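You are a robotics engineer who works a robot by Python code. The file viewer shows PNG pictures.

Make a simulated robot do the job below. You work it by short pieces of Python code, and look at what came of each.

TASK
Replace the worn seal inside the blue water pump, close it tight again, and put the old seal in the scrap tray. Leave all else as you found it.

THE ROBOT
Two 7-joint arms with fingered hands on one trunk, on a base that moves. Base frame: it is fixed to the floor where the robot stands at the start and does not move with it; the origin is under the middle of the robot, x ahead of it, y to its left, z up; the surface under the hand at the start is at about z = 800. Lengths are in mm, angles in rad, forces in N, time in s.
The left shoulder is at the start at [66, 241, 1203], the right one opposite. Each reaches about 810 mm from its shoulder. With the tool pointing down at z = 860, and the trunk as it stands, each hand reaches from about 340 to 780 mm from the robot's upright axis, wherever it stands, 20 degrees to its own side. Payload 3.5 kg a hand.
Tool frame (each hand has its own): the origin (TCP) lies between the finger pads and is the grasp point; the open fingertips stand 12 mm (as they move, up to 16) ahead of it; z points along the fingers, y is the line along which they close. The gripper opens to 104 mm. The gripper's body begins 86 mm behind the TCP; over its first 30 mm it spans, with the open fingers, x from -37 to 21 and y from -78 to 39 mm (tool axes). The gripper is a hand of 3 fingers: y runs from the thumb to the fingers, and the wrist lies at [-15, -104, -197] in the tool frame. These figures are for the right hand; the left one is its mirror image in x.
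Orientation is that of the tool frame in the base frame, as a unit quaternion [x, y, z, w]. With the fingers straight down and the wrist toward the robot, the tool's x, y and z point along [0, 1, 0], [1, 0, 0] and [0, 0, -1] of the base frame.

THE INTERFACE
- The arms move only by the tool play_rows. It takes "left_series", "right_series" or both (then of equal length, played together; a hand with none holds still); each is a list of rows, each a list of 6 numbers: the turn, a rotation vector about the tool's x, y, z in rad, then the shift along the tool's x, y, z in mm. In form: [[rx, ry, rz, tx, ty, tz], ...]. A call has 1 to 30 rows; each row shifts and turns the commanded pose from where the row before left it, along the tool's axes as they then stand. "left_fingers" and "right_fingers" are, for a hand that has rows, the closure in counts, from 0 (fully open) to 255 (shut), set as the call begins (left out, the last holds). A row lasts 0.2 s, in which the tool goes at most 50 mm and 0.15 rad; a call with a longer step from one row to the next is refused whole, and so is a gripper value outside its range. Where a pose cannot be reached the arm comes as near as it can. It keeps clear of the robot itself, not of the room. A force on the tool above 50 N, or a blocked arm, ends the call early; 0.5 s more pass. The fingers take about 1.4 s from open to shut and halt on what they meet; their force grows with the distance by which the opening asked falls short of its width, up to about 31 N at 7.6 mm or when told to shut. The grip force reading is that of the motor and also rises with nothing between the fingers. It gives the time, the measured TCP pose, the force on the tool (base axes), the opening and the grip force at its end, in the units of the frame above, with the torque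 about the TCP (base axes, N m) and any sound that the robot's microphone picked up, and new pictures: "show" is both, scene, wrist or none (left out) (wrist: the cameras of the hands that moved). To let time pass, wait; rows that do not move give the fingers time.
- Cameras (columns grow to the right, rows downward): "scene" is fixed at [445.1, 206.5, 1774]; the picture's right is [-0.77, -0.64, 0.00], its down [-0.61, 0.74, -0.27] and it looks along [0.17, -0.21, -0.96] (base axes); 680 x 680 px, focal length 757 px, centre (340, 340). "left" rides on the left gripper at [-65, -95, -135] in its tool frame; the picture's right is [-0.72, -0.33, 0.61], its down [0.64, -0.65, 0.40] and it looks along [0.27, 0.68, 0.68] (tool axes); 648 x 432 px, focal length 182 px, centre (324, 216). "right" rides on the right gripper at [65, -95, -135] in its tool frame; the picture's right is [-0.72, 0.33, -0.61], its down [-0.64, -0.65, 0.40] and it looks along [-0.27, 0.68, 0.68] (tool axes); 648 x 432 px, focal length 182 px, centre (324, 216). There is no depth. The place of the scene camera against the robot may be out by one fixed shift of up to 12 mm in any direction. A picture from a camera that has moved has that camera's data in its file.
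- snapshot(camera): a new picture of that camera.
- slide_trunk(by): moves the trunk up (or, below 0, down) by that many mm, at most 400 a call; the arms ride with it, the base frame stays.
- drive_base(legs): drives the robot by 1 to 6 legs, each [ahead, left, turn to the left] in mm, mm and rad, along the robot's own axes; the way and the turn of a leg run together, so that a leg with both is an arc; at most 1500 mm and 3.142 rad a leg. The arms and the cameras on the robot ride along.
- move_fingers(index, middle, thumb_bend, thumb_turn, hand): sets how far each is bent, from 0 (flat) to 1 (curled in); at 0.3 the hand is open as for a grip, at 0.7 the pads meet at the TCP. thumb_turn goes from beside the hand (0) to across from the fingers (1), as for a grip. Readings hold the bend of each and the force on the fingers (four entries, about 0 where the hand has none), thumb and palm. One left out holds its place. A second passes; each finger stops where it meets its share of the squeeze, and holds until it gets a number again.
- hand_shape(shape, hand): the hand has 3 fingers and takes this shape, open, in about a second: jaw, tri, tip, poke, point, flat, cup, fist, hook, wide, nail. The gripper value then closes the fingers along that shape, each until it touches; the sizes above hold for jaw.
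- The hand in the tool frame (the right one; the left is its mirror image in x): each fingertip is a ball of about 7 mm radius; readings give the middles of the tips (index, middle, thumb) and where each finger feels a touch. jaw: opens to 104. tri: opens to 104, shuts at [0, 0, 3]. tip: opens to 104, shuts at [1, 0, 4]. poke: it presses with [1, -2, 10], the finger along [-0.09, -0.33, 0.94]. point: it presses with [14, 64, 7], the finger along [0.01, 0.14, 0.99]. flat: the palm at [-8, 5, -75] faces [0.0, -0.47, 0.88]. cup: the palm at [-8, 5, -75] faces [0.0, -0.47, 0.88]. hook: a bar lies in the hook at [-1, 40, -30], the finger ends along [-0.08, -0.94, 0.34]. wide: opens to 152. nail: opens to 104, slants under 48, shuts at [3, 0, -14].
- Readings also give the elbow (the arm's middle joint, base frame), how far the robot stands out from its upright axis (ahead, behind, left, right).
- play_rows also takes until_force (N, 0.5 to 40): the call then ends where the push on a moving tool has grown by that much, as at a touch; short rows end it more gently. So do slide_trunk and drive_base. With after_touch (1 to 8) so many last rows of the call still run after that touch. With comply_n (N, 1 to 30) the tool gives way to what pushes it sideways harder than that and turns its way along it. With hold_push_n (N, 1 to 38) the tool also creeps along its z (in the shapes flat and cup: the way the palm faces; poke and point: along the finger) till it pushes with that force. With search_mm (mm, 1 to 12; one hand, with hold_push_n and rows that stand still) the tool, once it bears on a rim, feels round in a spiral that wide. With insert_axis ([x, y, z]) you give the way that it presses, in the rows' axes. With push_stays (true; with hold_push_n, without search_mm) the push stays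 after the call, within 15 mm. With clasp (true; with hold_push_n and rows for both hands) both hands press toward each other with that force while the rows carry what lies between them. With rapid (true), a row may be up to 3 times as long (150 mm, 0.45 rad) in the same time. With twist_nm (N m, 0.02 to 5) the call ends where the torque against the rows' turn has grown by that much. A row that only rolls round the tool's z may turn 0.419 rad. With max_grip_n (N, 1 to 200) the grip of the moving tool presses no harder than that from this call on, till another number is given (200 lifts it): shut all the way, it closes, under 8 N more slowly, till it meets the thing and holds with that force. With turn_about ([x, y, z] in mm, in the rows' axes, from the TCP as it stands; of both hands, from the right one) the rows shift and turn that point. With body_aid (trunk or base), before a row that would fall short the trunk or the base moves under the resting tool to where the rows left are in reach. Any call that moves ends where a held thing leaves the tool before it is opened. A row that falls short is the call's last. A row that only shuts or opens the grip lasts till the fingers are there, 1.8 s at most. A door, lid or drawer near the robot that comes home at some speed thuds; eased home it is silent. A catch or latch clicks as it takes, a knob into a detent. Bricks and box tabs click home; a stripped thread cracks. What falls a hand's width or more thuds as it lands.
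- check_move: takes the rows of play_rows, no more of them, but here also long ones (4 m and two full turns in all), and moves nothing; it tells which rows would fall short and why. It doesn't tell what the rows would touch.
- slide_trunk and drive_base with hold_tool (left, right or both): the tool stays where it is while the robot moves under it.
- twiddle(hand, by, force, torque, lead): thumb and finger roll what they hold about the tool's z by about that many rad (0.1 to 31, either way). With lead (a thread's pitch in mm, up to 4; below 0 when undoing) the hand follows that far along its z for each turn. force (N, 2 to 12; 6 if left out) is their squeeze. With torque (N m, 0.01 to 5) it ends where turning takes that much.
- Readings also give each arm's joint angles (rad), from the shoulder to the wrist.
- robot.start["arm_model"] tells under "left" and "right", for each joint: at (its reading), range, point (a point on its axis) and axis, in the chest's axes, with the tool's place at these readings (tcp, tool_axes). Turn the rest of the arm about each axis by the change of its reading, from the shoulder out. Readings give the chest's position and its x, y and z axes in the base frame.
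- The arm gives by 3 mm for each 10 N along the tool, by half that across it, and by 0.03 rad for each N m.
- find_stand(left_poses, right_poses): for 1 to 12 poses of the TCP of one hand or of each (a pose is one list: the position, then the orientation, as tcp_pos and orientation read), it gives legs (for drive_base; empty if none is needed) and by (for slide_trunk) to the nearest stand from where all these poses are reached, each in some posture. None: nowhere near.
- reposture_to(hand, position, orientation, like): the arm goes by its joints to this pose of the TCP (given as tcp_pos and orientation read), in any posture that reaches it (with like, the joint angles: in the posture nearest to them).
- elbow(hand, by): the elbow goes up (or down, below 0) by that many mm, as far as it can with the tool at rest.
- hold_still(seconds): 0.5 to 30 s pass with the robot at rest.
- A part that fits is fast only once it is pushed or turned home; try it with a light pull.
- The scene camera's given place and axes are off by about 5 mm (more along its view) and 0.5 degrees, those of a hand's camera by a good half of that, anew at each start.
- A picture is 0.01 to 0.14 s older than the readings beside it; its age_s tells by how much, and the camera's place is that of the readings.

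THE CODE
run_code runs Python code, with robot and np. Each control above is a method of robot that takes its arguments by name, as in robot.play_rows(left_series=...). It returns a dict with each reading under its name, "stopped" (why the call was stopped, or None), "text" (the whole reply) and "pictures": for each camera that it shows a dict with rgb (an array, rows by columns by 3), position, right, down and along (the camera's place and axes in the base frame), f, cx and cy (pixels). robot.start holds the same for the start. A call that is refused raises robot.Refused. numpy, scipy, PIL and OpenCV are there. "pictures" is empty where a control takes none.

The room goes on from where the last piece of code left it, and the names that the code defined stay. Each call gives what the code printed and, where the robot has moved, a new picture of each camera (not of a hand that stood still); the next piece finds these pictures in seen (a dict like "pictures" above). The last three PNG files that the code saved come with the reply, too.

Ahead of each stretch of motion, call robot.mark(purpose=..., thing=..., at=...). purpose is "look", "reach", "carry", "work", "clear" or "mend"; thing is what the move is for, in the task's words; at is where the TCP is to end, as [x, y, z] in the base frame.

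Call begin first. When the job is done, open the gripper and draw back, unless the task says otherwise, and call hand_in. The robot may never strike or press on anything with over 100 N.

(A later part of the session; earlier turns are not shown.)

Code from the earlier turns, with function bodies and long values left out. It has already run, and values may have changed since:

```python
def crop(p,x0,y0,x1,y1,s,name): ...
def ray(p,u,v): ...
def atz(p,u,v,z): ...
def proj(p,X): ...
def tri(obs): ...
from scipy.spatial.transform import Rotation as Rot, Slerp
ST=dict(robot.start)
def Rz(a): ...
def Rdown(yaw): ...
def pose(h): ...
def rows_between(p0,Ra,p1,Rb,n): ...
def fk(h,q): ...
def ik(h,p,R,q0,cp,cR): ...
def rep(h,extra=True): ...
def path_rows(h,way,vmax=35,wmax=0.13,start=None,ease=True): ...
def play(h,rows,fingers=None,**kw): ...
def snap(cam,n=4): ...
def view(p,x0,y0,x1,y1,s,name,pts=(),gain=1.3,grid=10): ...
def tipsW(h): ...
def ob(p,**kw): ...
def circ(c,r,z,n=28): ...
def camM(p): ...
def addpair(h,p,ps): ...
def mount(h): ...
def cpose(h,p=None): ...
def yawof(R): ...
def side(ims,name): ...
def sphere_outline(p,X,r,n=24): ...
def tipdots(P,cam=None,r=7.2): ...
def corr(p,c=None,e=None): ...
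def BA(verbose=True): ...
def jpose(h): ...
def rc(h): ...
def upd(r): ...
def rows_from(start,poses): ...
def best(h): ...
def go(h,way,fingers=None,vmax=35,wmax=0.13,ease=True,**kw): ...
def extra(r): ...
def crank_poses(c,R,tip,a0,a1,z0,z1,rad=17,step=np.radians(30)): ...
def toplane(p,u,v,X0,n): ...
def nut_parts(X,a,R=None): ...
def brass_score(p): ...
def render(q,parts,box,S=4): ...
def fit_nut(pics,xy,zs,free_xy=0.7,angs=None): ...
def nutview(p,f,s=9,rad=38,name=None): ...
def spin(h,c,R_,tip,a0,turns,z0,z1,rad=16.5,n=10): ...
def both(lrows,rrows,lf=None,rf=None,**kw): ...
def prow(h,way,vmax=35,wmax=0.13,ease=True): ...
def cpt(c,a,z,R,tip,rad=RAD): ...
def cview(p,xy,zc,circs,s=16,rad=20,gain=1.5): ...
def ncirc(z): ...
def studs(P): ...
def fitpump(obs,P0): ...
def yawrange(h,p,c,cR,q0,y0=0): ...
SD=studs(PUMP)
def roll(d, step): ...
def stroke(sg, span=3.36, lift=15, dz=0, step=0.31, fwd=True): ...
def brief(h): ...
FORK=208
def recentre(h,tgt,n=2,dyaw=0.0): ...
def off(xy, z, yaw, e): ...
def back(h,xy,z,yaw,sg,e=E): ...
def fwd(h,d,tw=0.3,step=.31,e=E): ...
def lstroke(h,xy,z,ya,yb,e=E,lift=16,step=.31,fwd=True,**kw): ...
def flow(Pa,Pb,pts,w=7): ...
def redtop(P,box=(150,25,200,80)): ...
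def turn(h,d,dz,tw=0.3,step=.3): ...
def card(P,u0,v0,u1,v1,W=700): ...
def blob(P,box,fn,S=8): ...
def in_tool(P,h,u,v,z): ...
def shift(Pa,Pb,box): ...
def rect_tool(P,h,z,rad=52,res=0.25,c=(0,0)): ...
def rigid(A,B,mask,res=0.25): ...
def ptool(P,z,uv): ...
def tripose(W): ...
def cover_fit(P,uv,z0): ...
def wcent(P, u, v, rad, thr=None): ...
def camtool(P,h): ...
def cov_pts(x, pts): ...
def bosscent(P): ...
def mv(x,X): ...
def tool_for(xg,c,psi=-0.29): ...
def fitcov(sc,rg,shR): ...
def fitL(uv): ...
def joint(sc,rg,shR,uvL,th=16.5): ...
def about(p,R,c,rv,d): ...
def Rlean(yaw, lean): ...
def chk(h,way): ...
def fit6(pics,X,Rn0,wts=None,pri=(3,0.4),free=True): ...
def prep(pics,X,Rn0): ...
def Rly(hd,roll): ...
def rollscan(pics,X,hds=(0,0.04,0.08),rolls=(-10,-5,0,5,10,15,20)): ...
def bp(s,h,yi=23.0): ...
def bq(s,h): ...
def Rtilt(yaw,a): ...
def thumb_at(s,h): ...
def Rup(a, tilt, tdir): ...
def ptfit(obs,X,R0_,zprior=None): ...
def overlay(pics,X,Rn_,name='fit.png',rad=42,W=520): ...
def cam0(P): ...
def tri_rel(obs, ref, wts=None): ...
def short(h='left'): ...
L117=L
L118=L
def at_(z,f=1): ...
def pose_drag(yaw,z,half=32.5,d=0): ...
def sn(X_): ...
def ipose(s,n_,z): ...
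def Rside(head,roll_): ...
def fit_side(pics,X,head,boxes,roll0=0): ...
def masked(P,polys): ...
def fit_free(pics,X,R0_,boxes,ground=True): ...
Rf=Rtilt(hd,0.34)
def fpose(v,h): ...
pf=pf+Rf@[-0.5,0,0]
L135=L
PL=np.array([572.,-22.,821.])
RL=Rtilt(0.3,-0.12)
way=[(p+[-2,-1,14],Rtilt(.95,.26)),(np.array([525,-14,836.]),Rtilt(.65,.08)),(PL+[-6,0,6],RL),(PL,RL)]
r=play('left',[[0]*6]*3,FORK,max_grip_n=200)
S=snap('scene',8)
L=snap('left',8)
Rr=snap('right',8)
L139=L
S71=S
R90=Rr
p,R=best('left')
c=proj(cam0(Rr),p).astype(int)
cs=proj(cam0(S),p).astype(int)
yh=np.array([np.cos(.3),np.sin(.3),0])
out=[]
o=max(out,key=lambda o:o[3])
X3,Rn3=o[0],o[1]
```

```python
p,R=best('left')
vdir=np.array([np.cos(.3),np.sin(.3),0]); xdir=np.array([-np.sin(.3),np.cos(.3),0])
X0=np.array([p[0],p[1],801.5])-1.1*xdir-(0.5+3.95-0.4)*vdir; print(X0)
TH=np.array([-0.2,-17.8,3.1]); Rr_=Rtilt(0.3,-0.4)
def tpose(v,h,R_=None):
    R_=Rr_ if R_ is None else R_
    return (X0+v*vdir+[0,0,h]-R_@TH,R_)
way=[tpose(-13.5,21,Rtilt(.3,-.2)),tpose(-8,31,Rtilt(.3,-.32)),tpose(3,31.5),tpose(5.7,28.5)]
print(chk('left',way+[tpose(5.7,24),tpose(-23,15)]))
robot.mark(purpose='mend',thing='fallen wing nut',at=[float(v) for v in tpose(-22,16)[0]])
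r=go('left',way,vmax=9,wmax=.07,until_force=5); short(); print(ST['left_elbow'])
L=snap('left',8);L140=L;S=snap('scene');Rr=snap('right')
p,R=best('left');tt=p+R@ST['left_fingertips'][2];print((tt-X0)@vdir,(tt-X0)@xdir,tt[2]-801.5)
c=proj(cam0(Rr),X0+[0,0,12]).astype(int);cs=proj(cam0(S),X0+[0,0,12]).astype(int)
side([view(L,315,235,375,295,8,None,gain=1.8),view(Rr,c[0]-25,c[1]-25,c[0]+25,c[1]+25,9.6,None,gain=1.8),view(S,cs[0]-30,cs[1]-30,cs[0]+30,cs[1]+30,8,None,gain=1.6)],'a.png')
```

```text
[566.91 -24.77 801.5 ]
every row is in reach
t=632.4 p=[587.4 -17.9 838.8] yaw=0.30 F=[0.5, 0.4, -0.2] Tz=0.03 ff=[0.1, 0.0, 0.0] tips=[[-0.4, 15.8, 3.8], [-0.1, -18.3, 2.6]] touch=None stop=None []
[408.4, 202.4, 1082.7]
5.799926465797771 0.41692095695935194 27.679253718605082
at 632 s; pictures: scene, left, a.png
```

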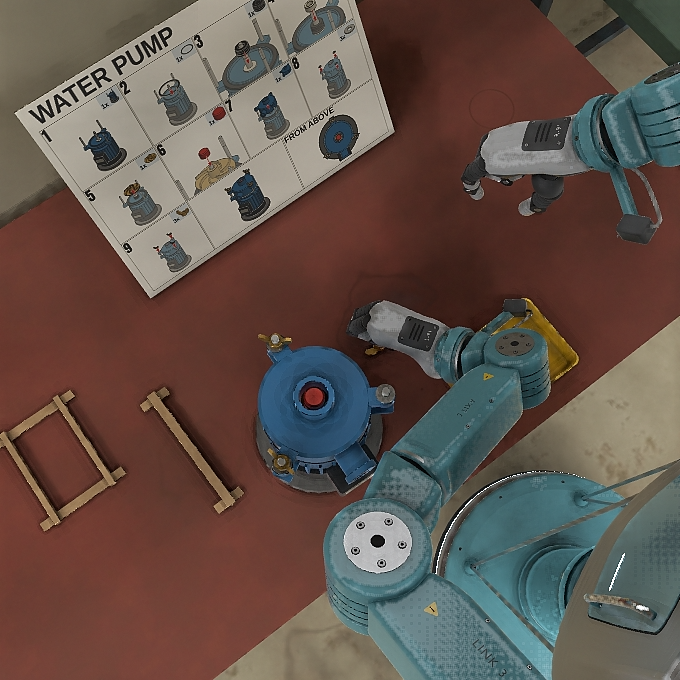

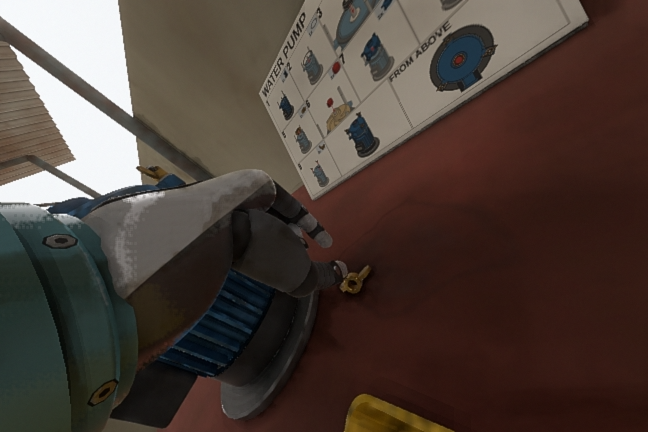

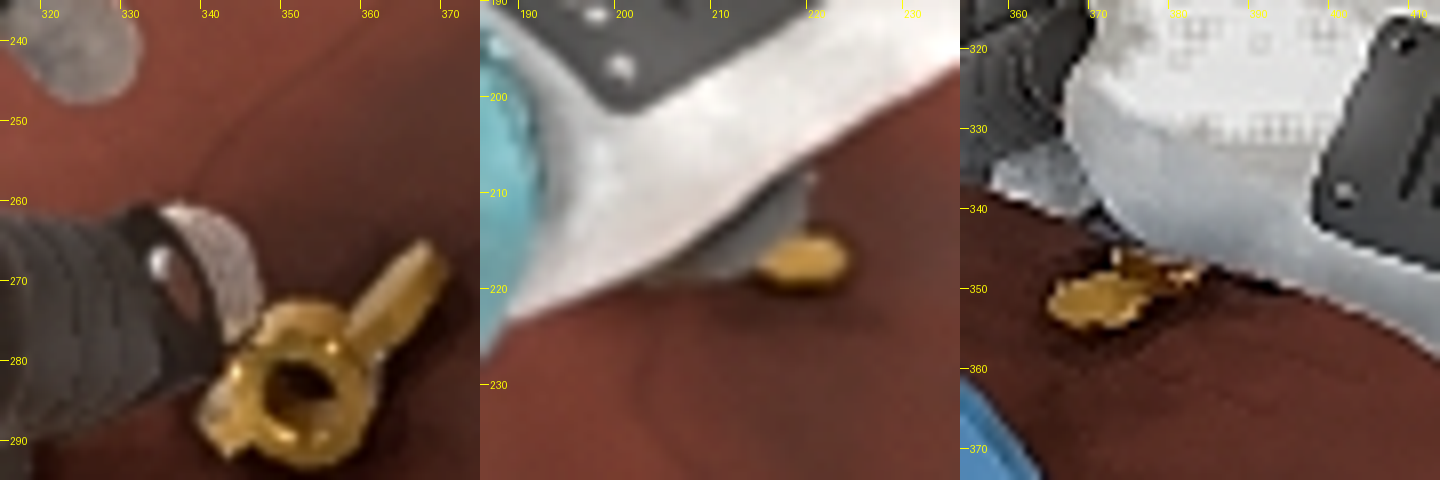

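```python
Xb=atz(cam0(L140),352.5-1.0,284.6,813.4); print(Xb,(Xb-X0)@vdir,(Xb-X0)@xdir)
o=fit_free([L140],X3,Rn3,[(335,258,378,300)]); print(o[0],o[1].round(2),o[2],o[3],(o[0]-X0)@vdir,(o[0]-X0)@xdir)
X0[:2]=0.5*(X0[:2]+Xb[:2])
r=play('left',rows_from(best('left'),[tpose(5.7,h) for h in(27,26.3,25.6,24.9,24.2,23.5,22.8)]),until_force=1.8); short()
p,R=best('left');tt=p+R@TH;print((tt-X0)@vdir,(tt-X0)@xdir,tt[2]-801.5)
L=snap('left',8);L141=L
view(L,325,245,380,300,11,'a.png',gain=1.8)
```

```text
[567.32 -25.17 813.4 ] 0.2804964916478322 -0.5025467789426525
[566.53 -26.36 813.57] [[ 0.29 -0.54  0.79]
 [-0.96 -0.17  0.24]
 [ 0.   -0.82 -0.57]] [0.7 0.6] 285.12907163486756 -0.8319215888695523 -1.4036901897334448
t=634.0 p=[586.4 -19.1 835. ] yaw=0.30 F=[1.0, 0.2, 2.0] Tz=0.0 ff=[0.0, 0.0, 0.8] tips=[[-0.4, 15.8, 3.8], [0.2, -16.6, 3.1]] touch=[None, None, [0.8, -19.6, 12.3]] stop=None []
4.9885863284632 -0.38049239460467676 23.73352513751979
at 634 s; pictures: scene, left, fit.png, a.png
```

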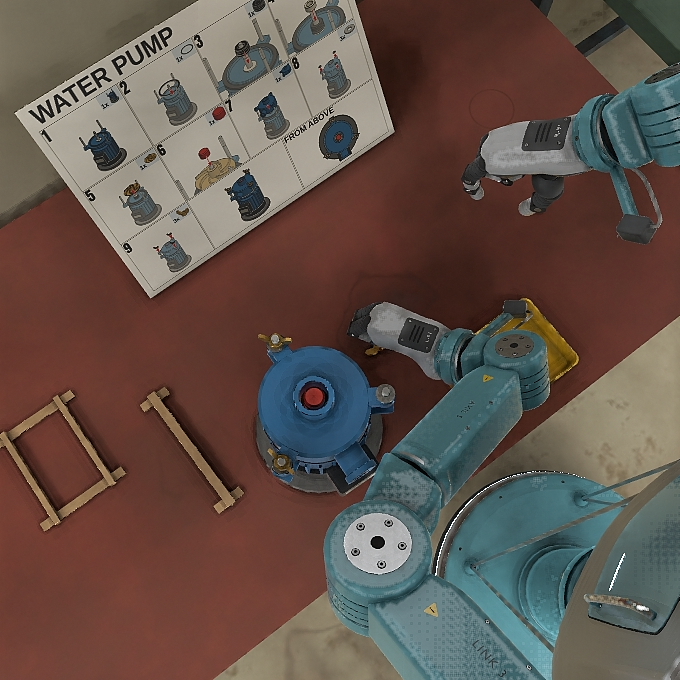

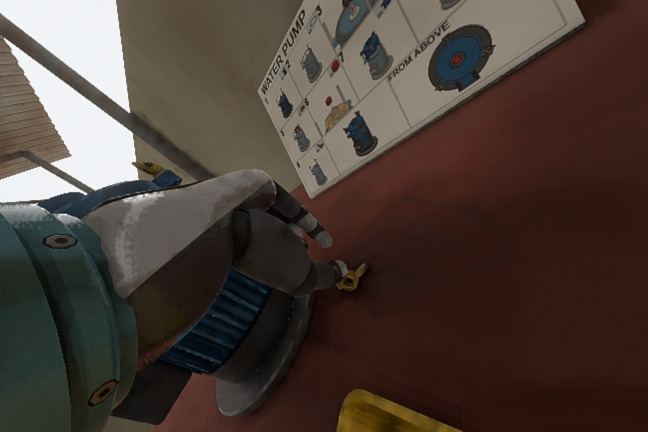

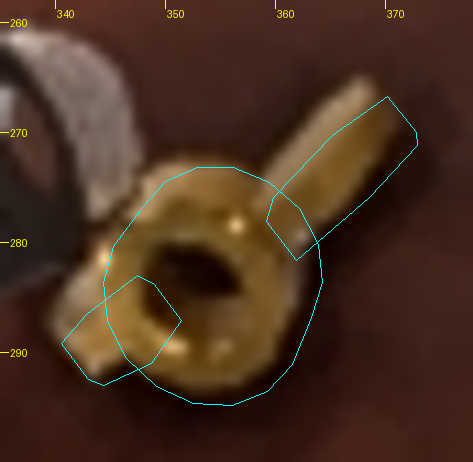

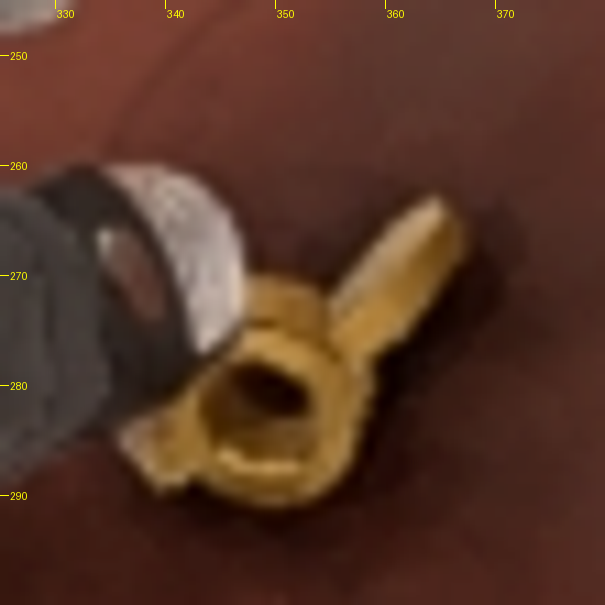

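```python
p,R=best('left')
arc=[(-1,-.5),(-3.3,-.4),(-6.9,-.8),(-9.8,-1.7),(-13.9,-1.6),(-18,-2.4),(-20,-3.2),(-21.7,-4.2),(-23.5,-5.8),(-25.2,-7.6),(-26.7,-9),(-28.5,-9.3),(-31,-8.5),(-33,-7)]
r=play('left',rows_from((p,R),[(p+a_*vdir+[0,0,b_],R) for a_,b_ in arc]),until_force=10); short()
L=snap('left',8);L142=L;S=snap('scene');S72=S;Rr=snap('right');R91=Rr
c=proj(cam0(Rr),X0+[0,0,8]-14*vdir).astype(int);cs=proj(cam0(S),X0+[0,0,8]-14*vdir).astype(int)
side([view(L,310,235,380,305,7,None,gain=1.8),view(Rr,c[0]-25,c[1]-25,c[0]+25,c[1]+25,9.6,None,gain=1.8),view(S,cs[0]-30,cs[1]-30,cs[0]+30,cs[1]+30,8,None,gain=1.6)],'a.png')
```

```text
t=637.3 p=[554.9 -29.3 826.8] yaw=0.30 F=[0.0, 0.1, -0.4] Tz=0.02 ff=[0.0, 0.0, 0.0] tips=[[-0.4, 15.8, 3.8], [0.2, -16.6, 3.1]] touch=None stop=None []
at 637 s; pictures: scene, left, a.png
```

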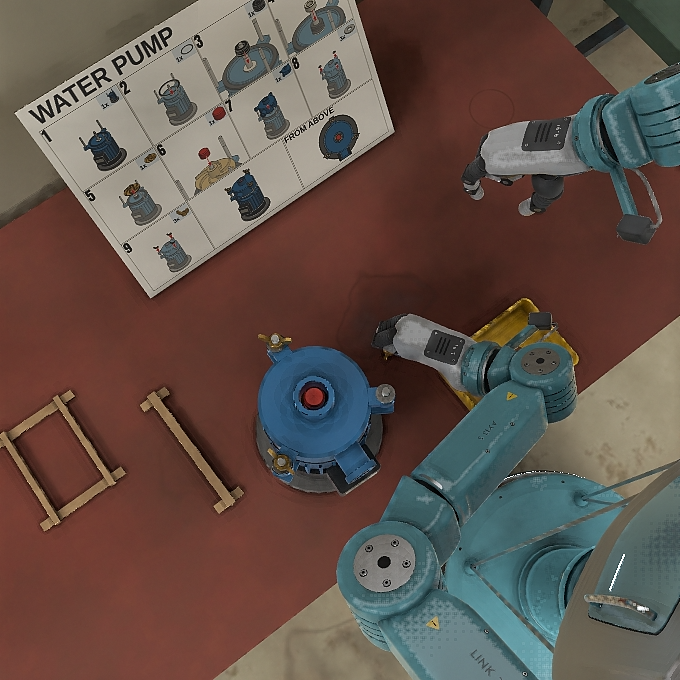

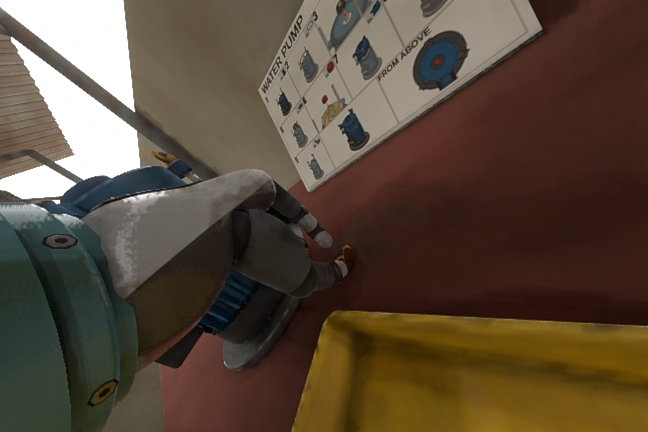

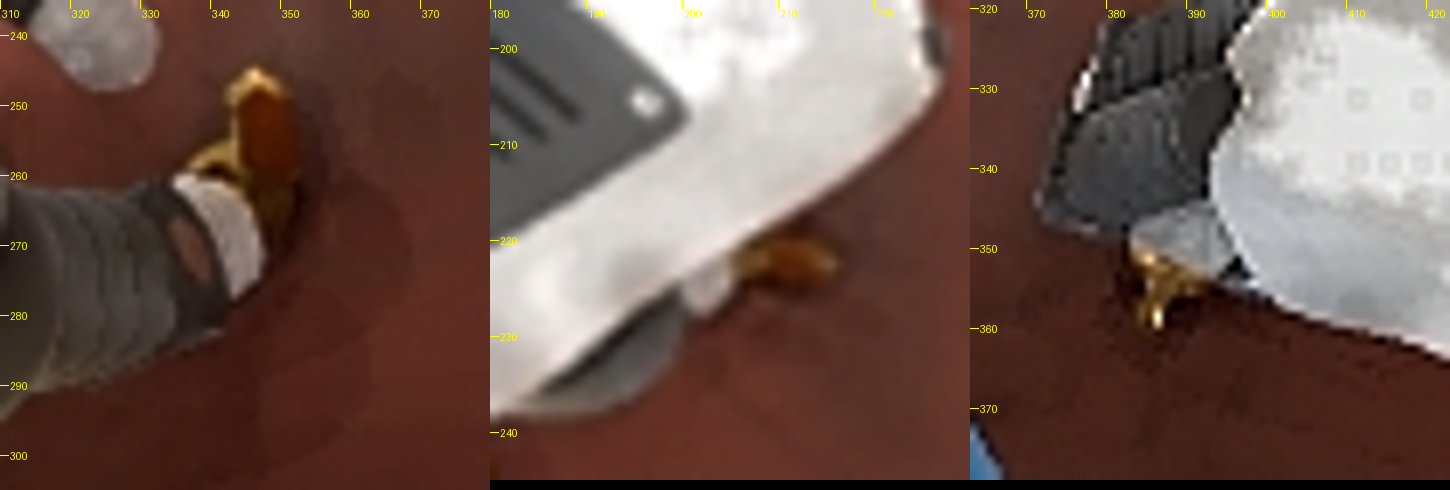

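```python
N3=(X0-13.7*vdir)[:2]
print(N3,fit_nut([L142,S72,R91],N3,[801.5],free_xy=3))
o=fit_free([L142,S72,R91],np.array([*N3,801.5]),Rup(0.3+np.pi/2,0,0),[(325,238,362,278),(cs[0]-20,cs[1]-20,cs[0]+20,cs[1]+20),(c[0]-16,c[1]-16,c[0]+16,c[1]+16)])
print(o[0],o[1].round(2),o[2],o[3],np.degrees(np.arctan2(o[1][1,0],o[1][0,0])))
```

```text
[554.03 -29.02] {'a': np.float64(0.6651448579471275), 'deg': np.float64(38.1), 'z': np.float64(800.4), 'xy': array([556.7, -29.1]), 'score': -152}
[554.59 -21.95 802.37] [[ 0.11 -0.99 -0.11]
 [ 0.99  0.11  0.03]
 [-0.02 -0.11  0.99]] [-0.   0.8  0.7 -1.6 -0.3 -0.6] -106.15088791946933 83.58672304303221
at 637 s; pictures: fit.png
```

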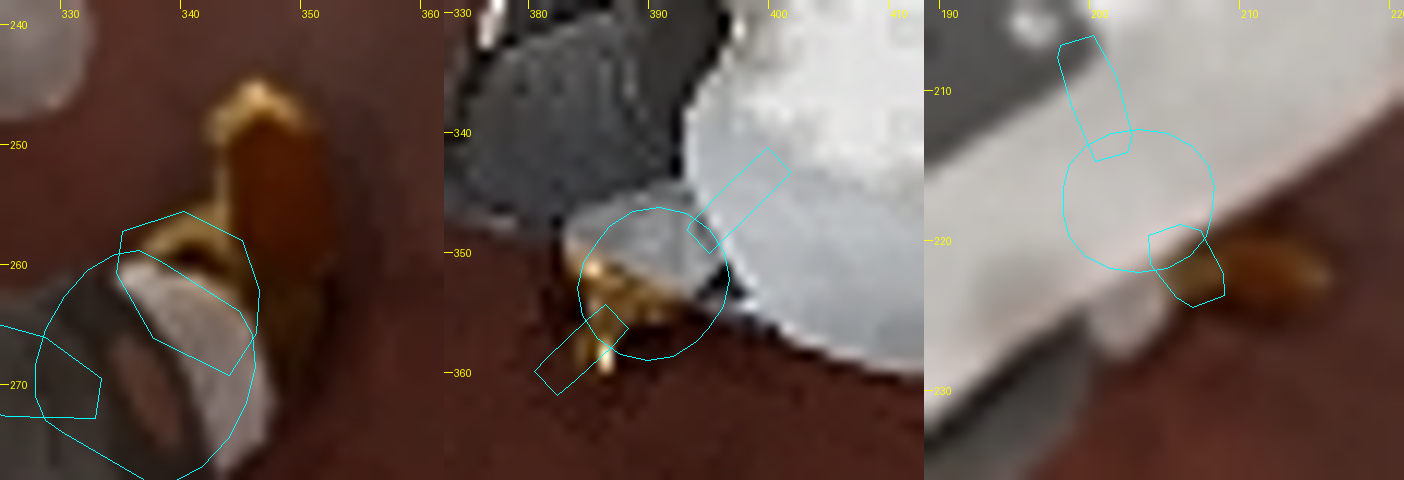

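```python
wa=atz(cam0(L142),346.0-1.0,247.3,819.9);wb=atz(cam0(S72),386.0,357.3,819.9);wc=atz(cam0(R91),212.5,220.3,819.9)
print(wa,wb,wc,np.linalg.norm(wa-wb),np.degrees(np.arctan2(*(wb-wa)[[1,0]])),(wa+wb)/2)
hb=atz(cam0(L142),340.6-1.0,263.6,811);print(hb)
N3=(wa+wb)[:2]/2;a3=np.arctan2(*(wb-wa)[[1,0]])
overlay([L142,S72,R91],np.array([*N3,801.5]),Rup(a3,0,0),W=480,rad=30)
```

```text
[560.08 -42.3  819.9 ] [553.63 -11.8  819.9 ] [559.9  -36.57 819.9 ] 31.17334984789732 101.93653131564577 [556.85 -27.05 819.9 ]
[553.39 -28.72 811.  ]
at 637 s; pictures: fit.png
```

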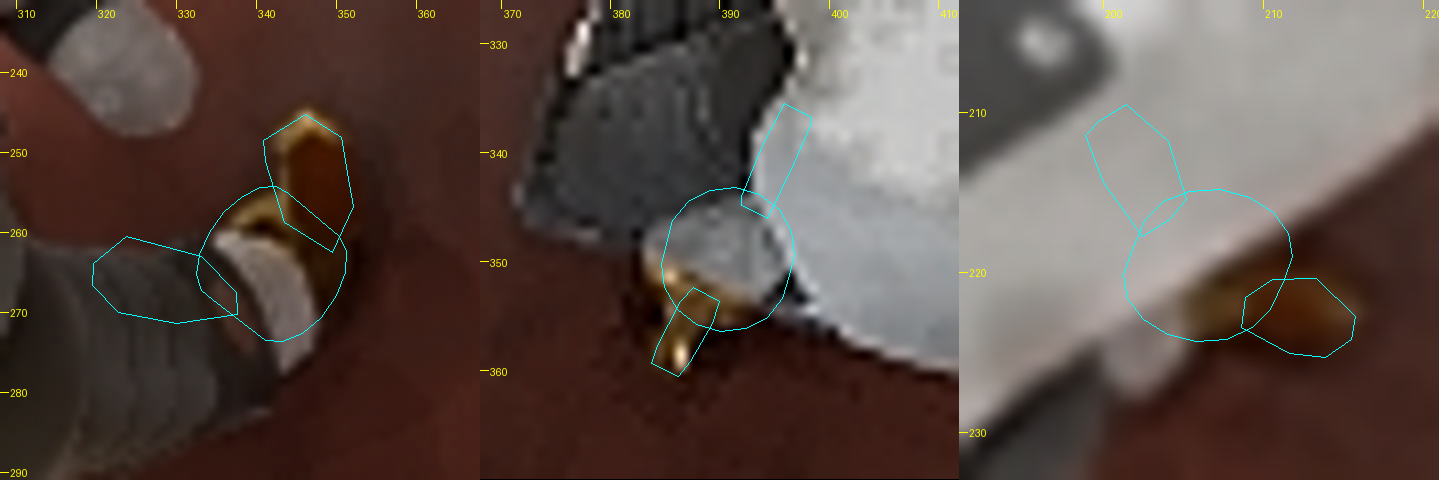

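```python
N3=np.array([556.0,-27.4]); yaw3=0.26
Rg=Rdown(yaw3); Tg=np.array([*N3,819.5])-Rg@[-13.0,-0.8,0]
p,R=best('left')
mid=tpose(-30,17,Rtilt(.28,-.22)); mid=(mid[0]+7*xdir,mid[1])
robot.mark(purpose='reach',thing='third wing nut',at=[float(v) for v in Tg])
r=go('left',[mid,(Tg,Rg)],vmax=8,wmax=.07,until_force=3); short(); print(ST['left_elbow'])
L=snap('left',8);L143=L;S=snap('scene');S73=S
p,R=best('left')
cs=proj(cam0(S),[*N3,810]).astype(int)
side([view(L117,315,220,385,290,7,None,gain=1.6),view(L,315,220,385,290,7,None,gain=1.8),view(S,cs[0]-30,cs[1]-30,cs[0]+30,cs[1]+30,8,None,gain=1.6)],'a.png')
```

```text
t=639.4 p=[554.  -14.7 820.2] yaw=0.26 F=[-0.4, -0.1, -0.2] Tz=0.0 ff=[0.0, 0.0, 0.0] tips=[[-0.4, 15.8, 3.8], [0.2, -16.6, 3.1]] touch=None stop=None []
[393.3, 248.8, 1046.7]
at 639 s; pictures: scene, left, a.png
```

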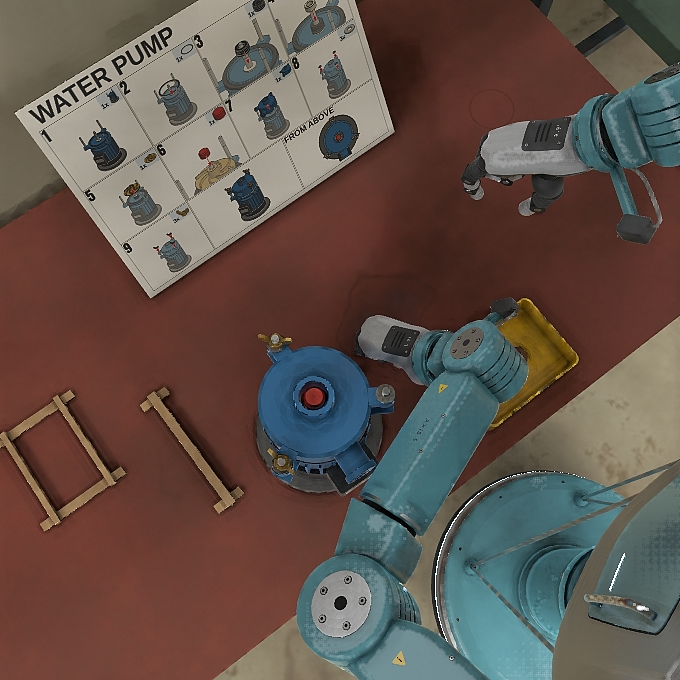

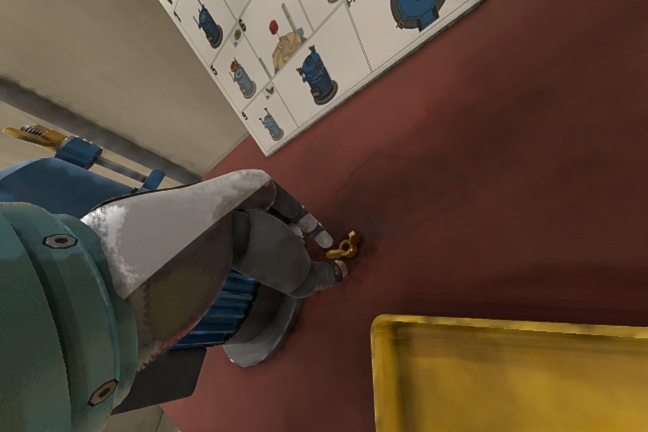

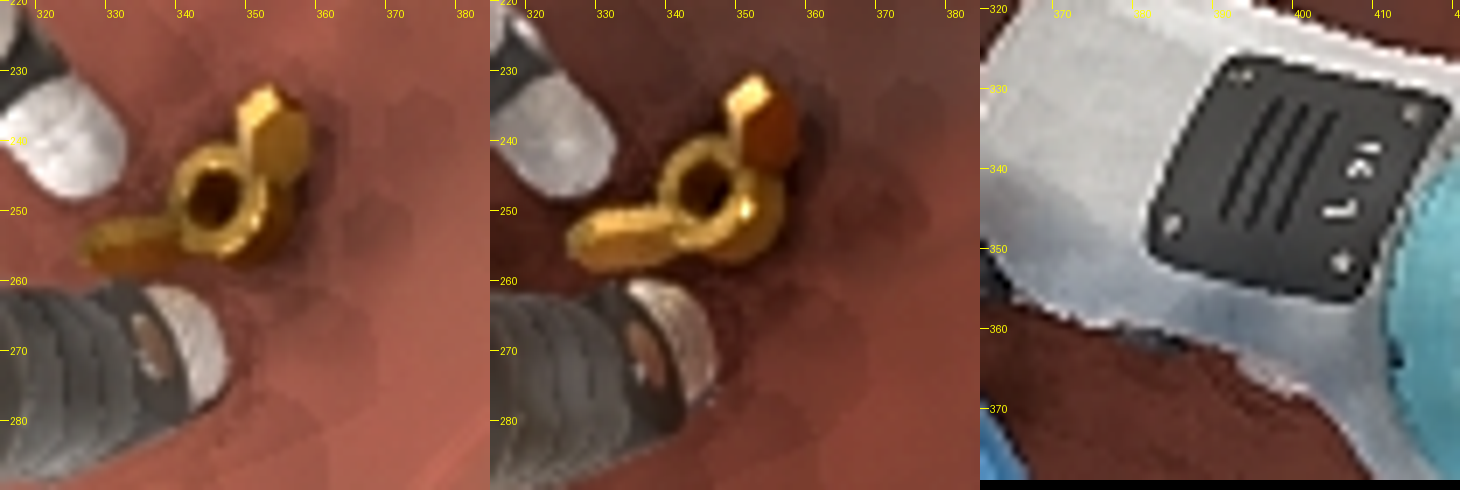

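```python
p,R=best('left')
hb=in_tool(L143,'left',345.2-1.2,247.0-.2,p[2]-811);print(hb)
d=hb-np.array([-12.3,-0.6,7.0]);print(d)
r=play('left',[[0,0,0,*[float(v) for v in d]]]+[[0]*6]*2,255,max_grip_n=6.5); short()
L=snap('left');L144=L
side([view(L118,315,220,385,290,8,None,gain=1.6),view(L,315,220,385,290,8,None,gain=1.8)],'a.png')
```

```text
[-12.9    0.94   9.2 ]
[-0.6   1.54  2.2 ]
t=640.5 p=[555.4 -14.7 817.6] yaw=0.26 F=[-0.1, 0.2, 0.4] Tz=0.01 ff=[0.8, 0.0, 0.7] tips=[[-1.2, 6.2, 5.0], [-0.1, -11.1, 3.7]] touch=[[-1.0, 0.5, 3.8], None, [-0.2, -3.9, 3.3]] stop=None []
at 641 s; pictures: scene, left, a.png
```

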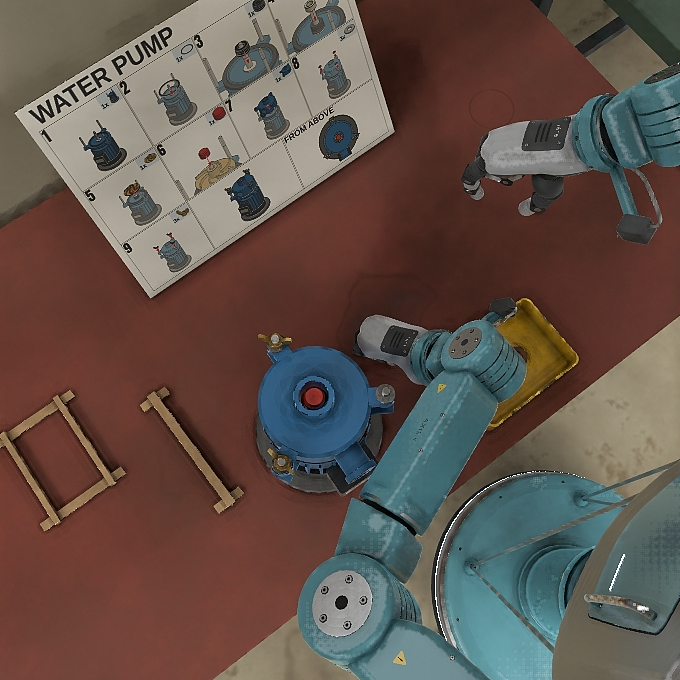

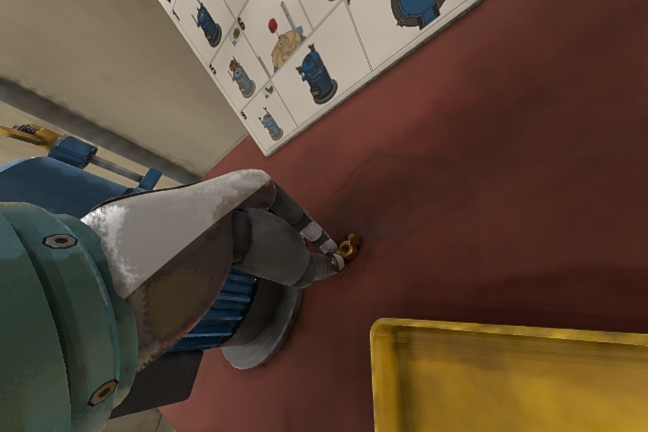

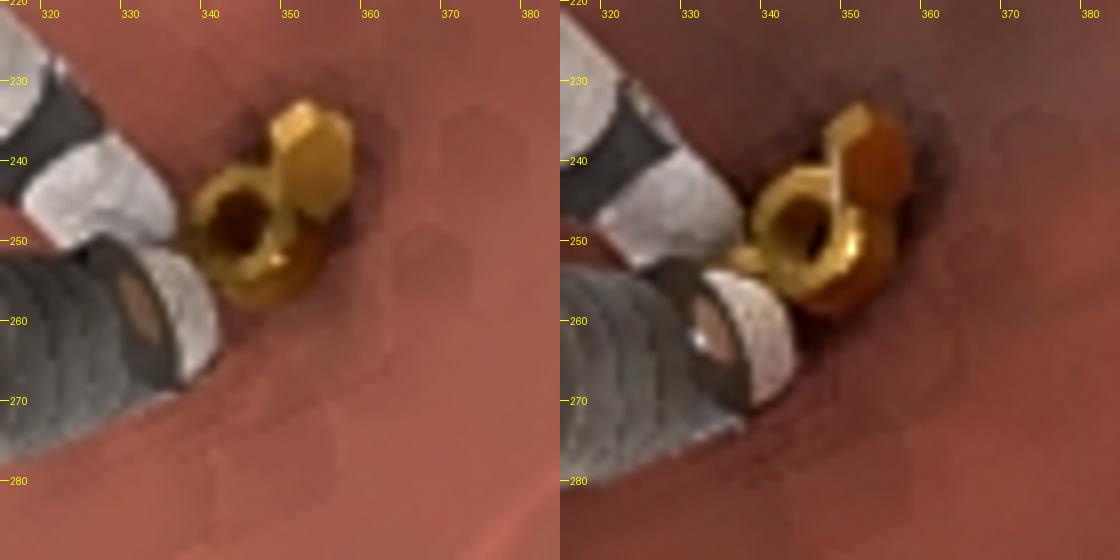

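```python
r=play('left',[[0]*6]*2); short()
L=snap('left');L145=L
p,R=best('left')
if min(ST['left_finger forces'][0],ST['left_finger forces'][4])>3.5:
    NT3=np.array([-12.4,-1.2,16.6]); B=SD['B'][:2]
    Rh=Rdown(-1.95); tgt=np.array([*B,1021.0])-Rh@NT3
    way=[(p+[2,-3,30],R),(np.array([565,-20,930.]),Rdown(.1)),(np.array([570,-5,1020.]),Rdown(-.45)),(np.array([550,25,1062.]),Rdown(-1.2)),(tgt+[2,-3,16],Rdown(-1.88)),(tgt,Rh)]
    print(tgt,chk('left',way))
    S74=snap('scene');R92=snap('right',8)
    rows=prow('left',way,vmax=24,wmax=.12);print(len(rows))
    robot.mark(purpose='carry',thing='third wing nut',at=[float(v) for v in tgt])
    r=play('left',rows); short()
    L=snap('left',8);S=snap('scene',8);Rr=snap('right',8);L146=L;S75=S;R93=Rr
    side([view(L,325,228,380,278,9,None,pts=[proj(cam0(L),SD['B'])]),view(S,366,370,406,410,12,None,pts=[(386.1,390.7)]),view(Rr,100,25,175,100,6.4,None,pts=[(134.3,67.9)])],'a.png')
```

```text
t=641.4 p=[555.5 -14.6 817.5] yaw=0.26 F=[0.5, 0.5, -0.4] Tz=0.02 ff=[4.9, 0.0, 4.8] tips=[[-2.6, 3.4, 3.6], [0.1, -9.9, 1.9]] touch=[[-2.2, -0.7, 3.9], None, [-1.2, -4.1, 2.6]] stop=None []
[ 519.67   56.04 1037.6 ] every row is in reach
24
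t=646.7 p=[ 520.5   56.3 1038.4] yaw=-1.95 F=[-0.4, 0.1, -0.5] Tz=0.04 ff=[5.2, 0.0, 5.3] tips=[[-2.6, 3.4, 3.6], [-2.9, -10.1, 1.6]] touch=[[-1.8, -0.2, 3.4], None, [-1.7, -4.5, 2.6]] stop=None []
at 647 s; pictures: scene, left, a.png
```

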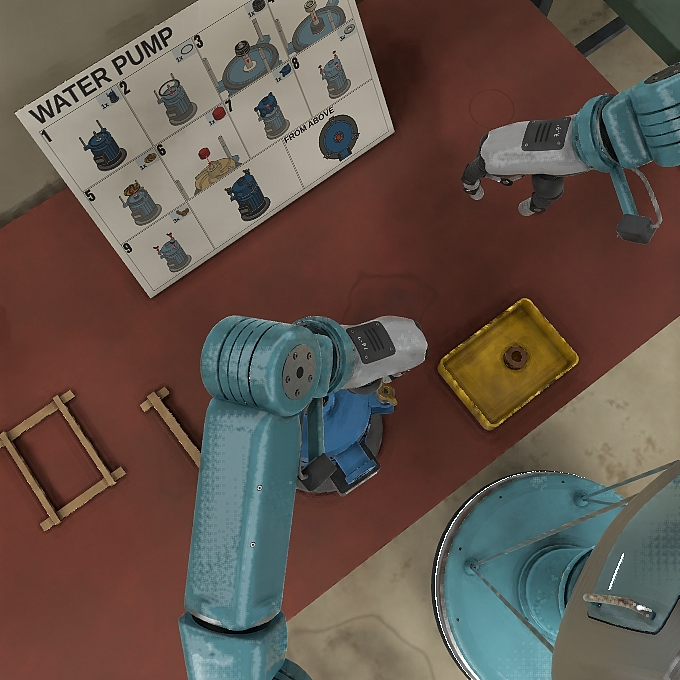

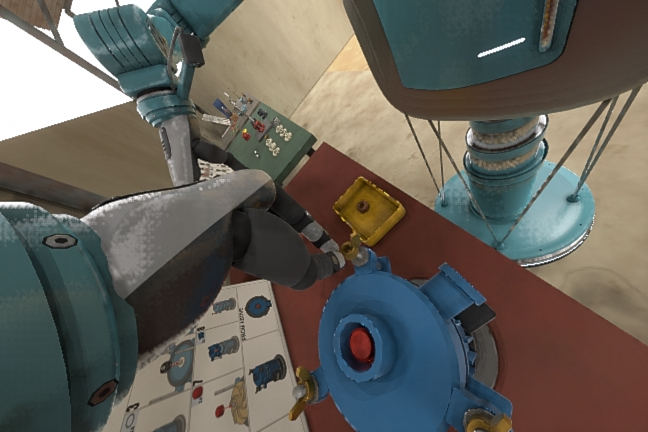

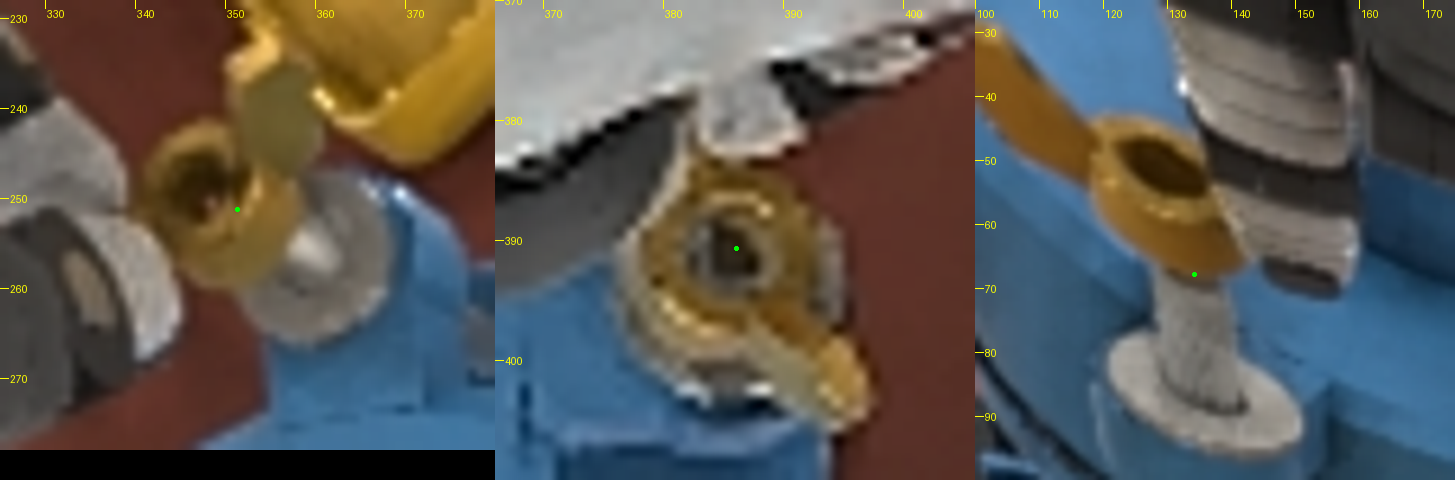

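```python
p,R=best('left')
xh=R@[1,0,0]; a0=np.arctan2(xh[1],xh[0])
for P in(L146,S75,R93):
    q=cam0(P); print(P['cam'],proj(q,SD['B']),proj(q,[*B,998.7]),proj(q,SD['B']+[0,0,14.5]))
print(wcent(R93,135.7,86.8,18),wcent(R92,135.7,86.8,18))
Lm=masked(L146,[[(351,225),(380,225),(380,248),(362,246),(360,238),(356,232),(351,231)]])
X,Rn,offs,sc=fit6([Lm,S75,R93],p+R@[-14.3,-2,16.6],Rup(a0,0.0,0))
print(X,Rn.round(3),offs,sc)
print('in tool',R.T@(X-p),(R.T@Rn).round(3))
print('tilt',np.degrees(np.arccos(Rn[2,2])),np.degrees(np.arctan2(Rn[1,2],Rn[0,2])))
side([view(L146,334,228,374,270,12,None,gain=1.5,grid=2),view(S75,372,378,400,408,17,None,gain=1.5,grid=2),view(R93,112,38,156,98,9,None,gain=1.4,grid=4)],'a.png')
```

```text
left [351.39 251.33] [360.25 256.04] [343.2  246.98]
scene [386.11 390.81] [385.15 394.26] [386.92 387.88]
right [134.28  70.51] [136.13  87.81] [132.55  54.31]
(array([135.29,  82.92]), array([ 22.3,  35.7, 121.8])) (array([136.48,  81.84]), array([ 24.7,  35.8, 120. ]))
[ 509.58   63.86 1021.53] [[ 0.97  0.22 -0.09]
 [-0.21  0.97  0.14]
 [ 0.11 -0.12  0.99]] [ 0.7  0.1  0.7 -0.9  0.3 -0.6] 799.9938012186577
in tool [-12.96  -3.06  16.81] [[ 0.98 -0.15 -0.13]
 [-0.17 -0.98 -0.09]
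 [-0.11  0.11 -0.99]]
tilt 9.354227206623499 121.89342546809064
at 647 s; pictures: fit.png, a.png
```

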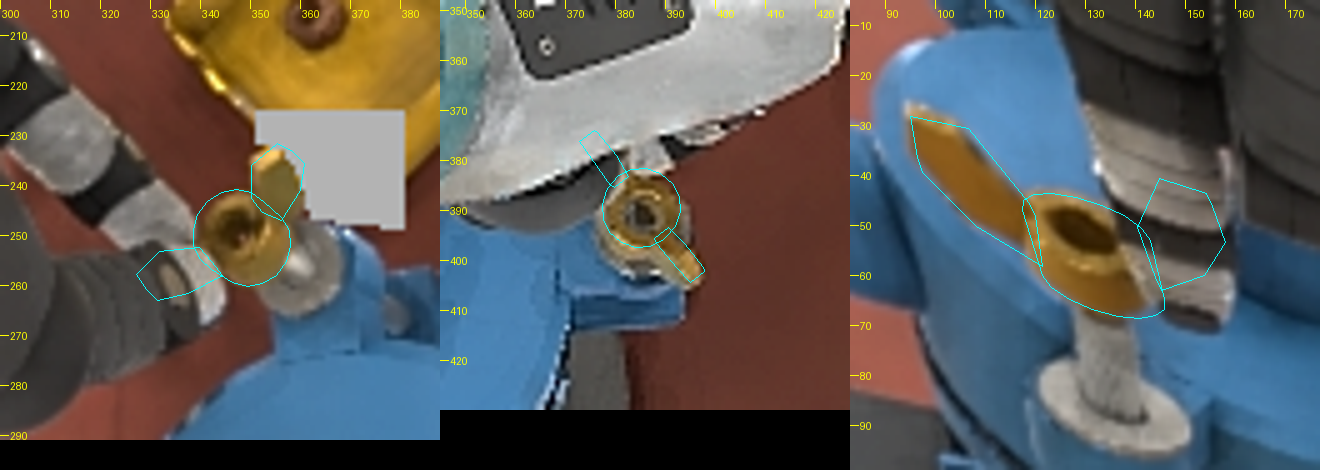

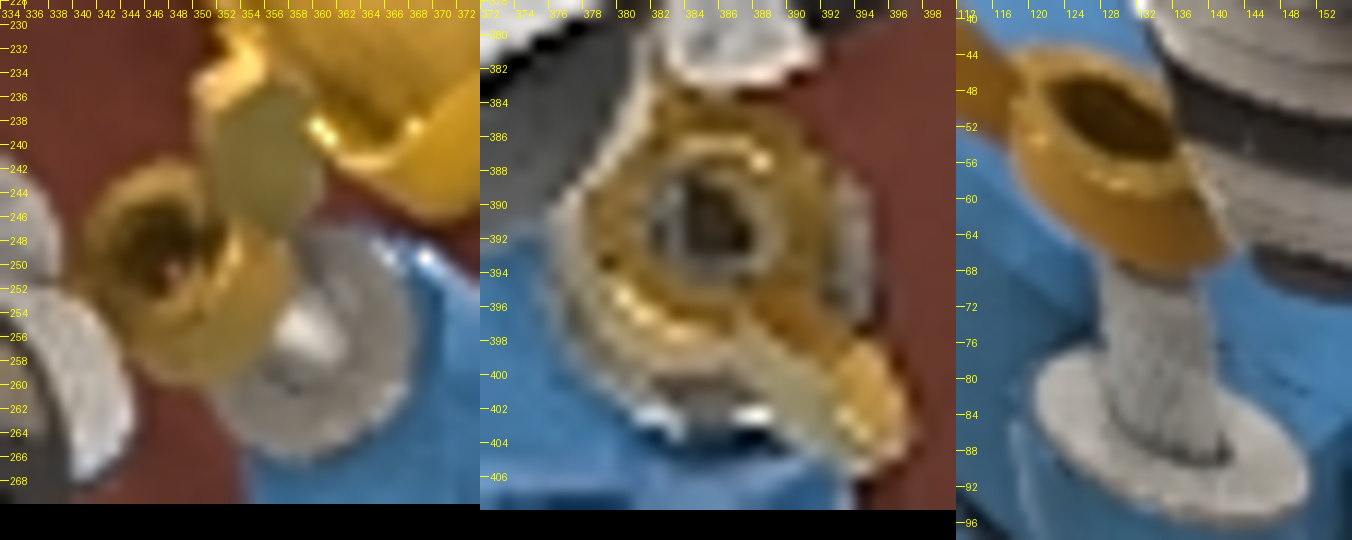

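```python
H,e=tri_rel([(L146,(346.3,248.5),(-.5,.4)),(S75,(385.6,390.6),(0,-.1)),(R93,(129.6,51.0),(-.3,-2.0))],SD['B']+[0,0,14]);print(H,H-SD['B'],e)
view(R93,88,18,148,74,14,'a.png',gain=1.4,grid=4)
W,e=tri_rel([(L146,(352.8,234.3),(-.5,.4)),(S75,(394.2,401.2),(0,-.1)),(R93,(99.5,28.0),(-.3,-2.0))],SD['B']+[-14,3,23]);print(W,W-H,np.linalg.norm((W-H)[:2]),e)
Hb,e=tri_rel([(L146,(350.8,251.3),(-.5,.4)),(S75,(385.4,391.2),(0,-.1)),(R93,(131.7,60.5),(-.3,-2.0))],SD['B']+[0,0,5]);print(Hb,Hb-SD['B'],e,H-Hb)
```

```text
[ 507.88   64.58 1029.39] [-0.72  2.83 12.99] [-0.28  0.23  0.03  0.05 -0.23  0.1 ]
[ 493.77   69.37 1039.1 ] [-14.11   4.79   9.71] 14.899645278565973 [-0.22  0.23  0.05  0.03 -0.18  0.06]
[ 508.33   64.19 1021.37] [-0.27  2.44  4.97] [-0.75  0.06 -0.31  0.5  -0.32  0.29] [-0.44  0.39  8.02]
at 647 s; pictures: a.png
```

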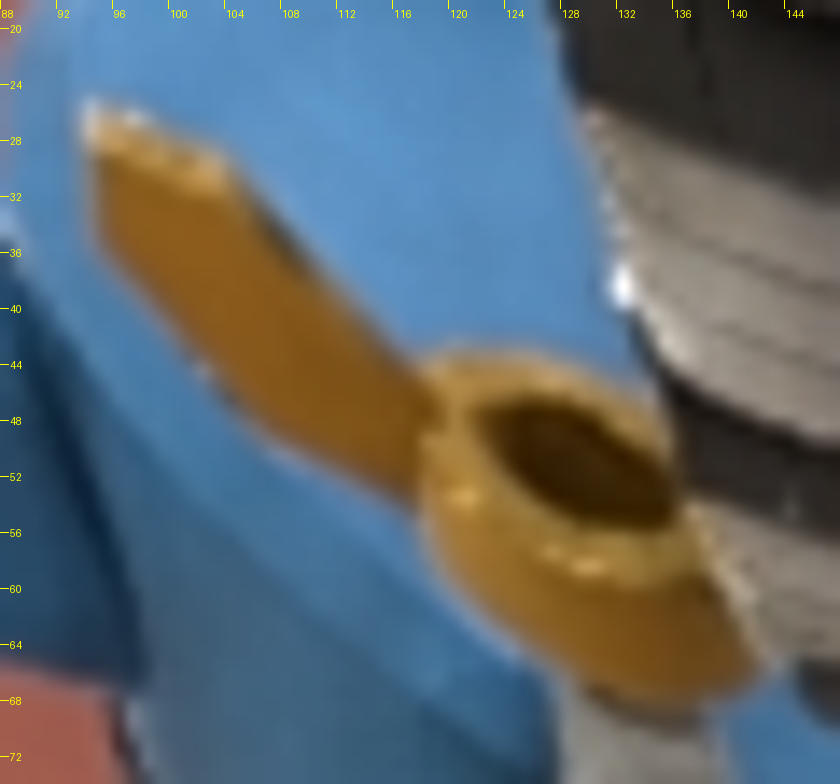

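```python
p,R=best('left')
Xc=np.array([B[0]-.2,B[1]+2.2,1020.8])
axis_now=np.array([np.cos(2.27)*.08,np.sin(2.27)*.08,1.])
rv=np.degrees(np.cross(axis_now,[0,0,1]))
def at_(z,f=1): return about(p,R,Xc,rv*f,(np.array([*B,z])-Xc)*[f,f,1])
r=play('left',rows_from((p,R),[at_(1019.8,.5),at_(1018.5),at_(1017.4)]),until_force=2.0); short()
L=snap('left',8);S=snap('scene',8);Rr=snap('right',8);L147=L;S76=S;R94=Rr
for P in(L,S,Rr):
    q=cam0(P); print(P['cam'],proj(q,SD['B']),proj(q,[*B,998.7]),proj(q,SD['B']+[0,0,10]))
side([view(L,334,228,374,270,12,None,gain=1.5,grid=2),view(S,372,378,400,408,17,None,gain=1.5,grid=2),view(Rr,112,38,156,98,9,None,gain=1.4,grid=4)],'a.png')
```

```text
t=647.8 p=[ 520.7   52.8 1034.5] yaw=-1.95 F=[-0.9, -0.4, -0.3] Tz=0.01 ff=[3.3, 0.1, 3.0] tips=[[-3.1, 1.1, 2.8], [-0.8, -6.8, 1.0]] touch=[[-3.0, -0.6, 2.8], None, [-1.6, -4.5, 2.0]] stop=None []
left [350.89 253.64] [358.64 258.45] [346.  250.6]
scene [386.11 390.81] [385.15 394.26] [386.67 388.8 ]
right [134.45  70.42] [136.29  87.73] [133.28  59.47]
at 648 s; pictures: scene, left, a.png
```

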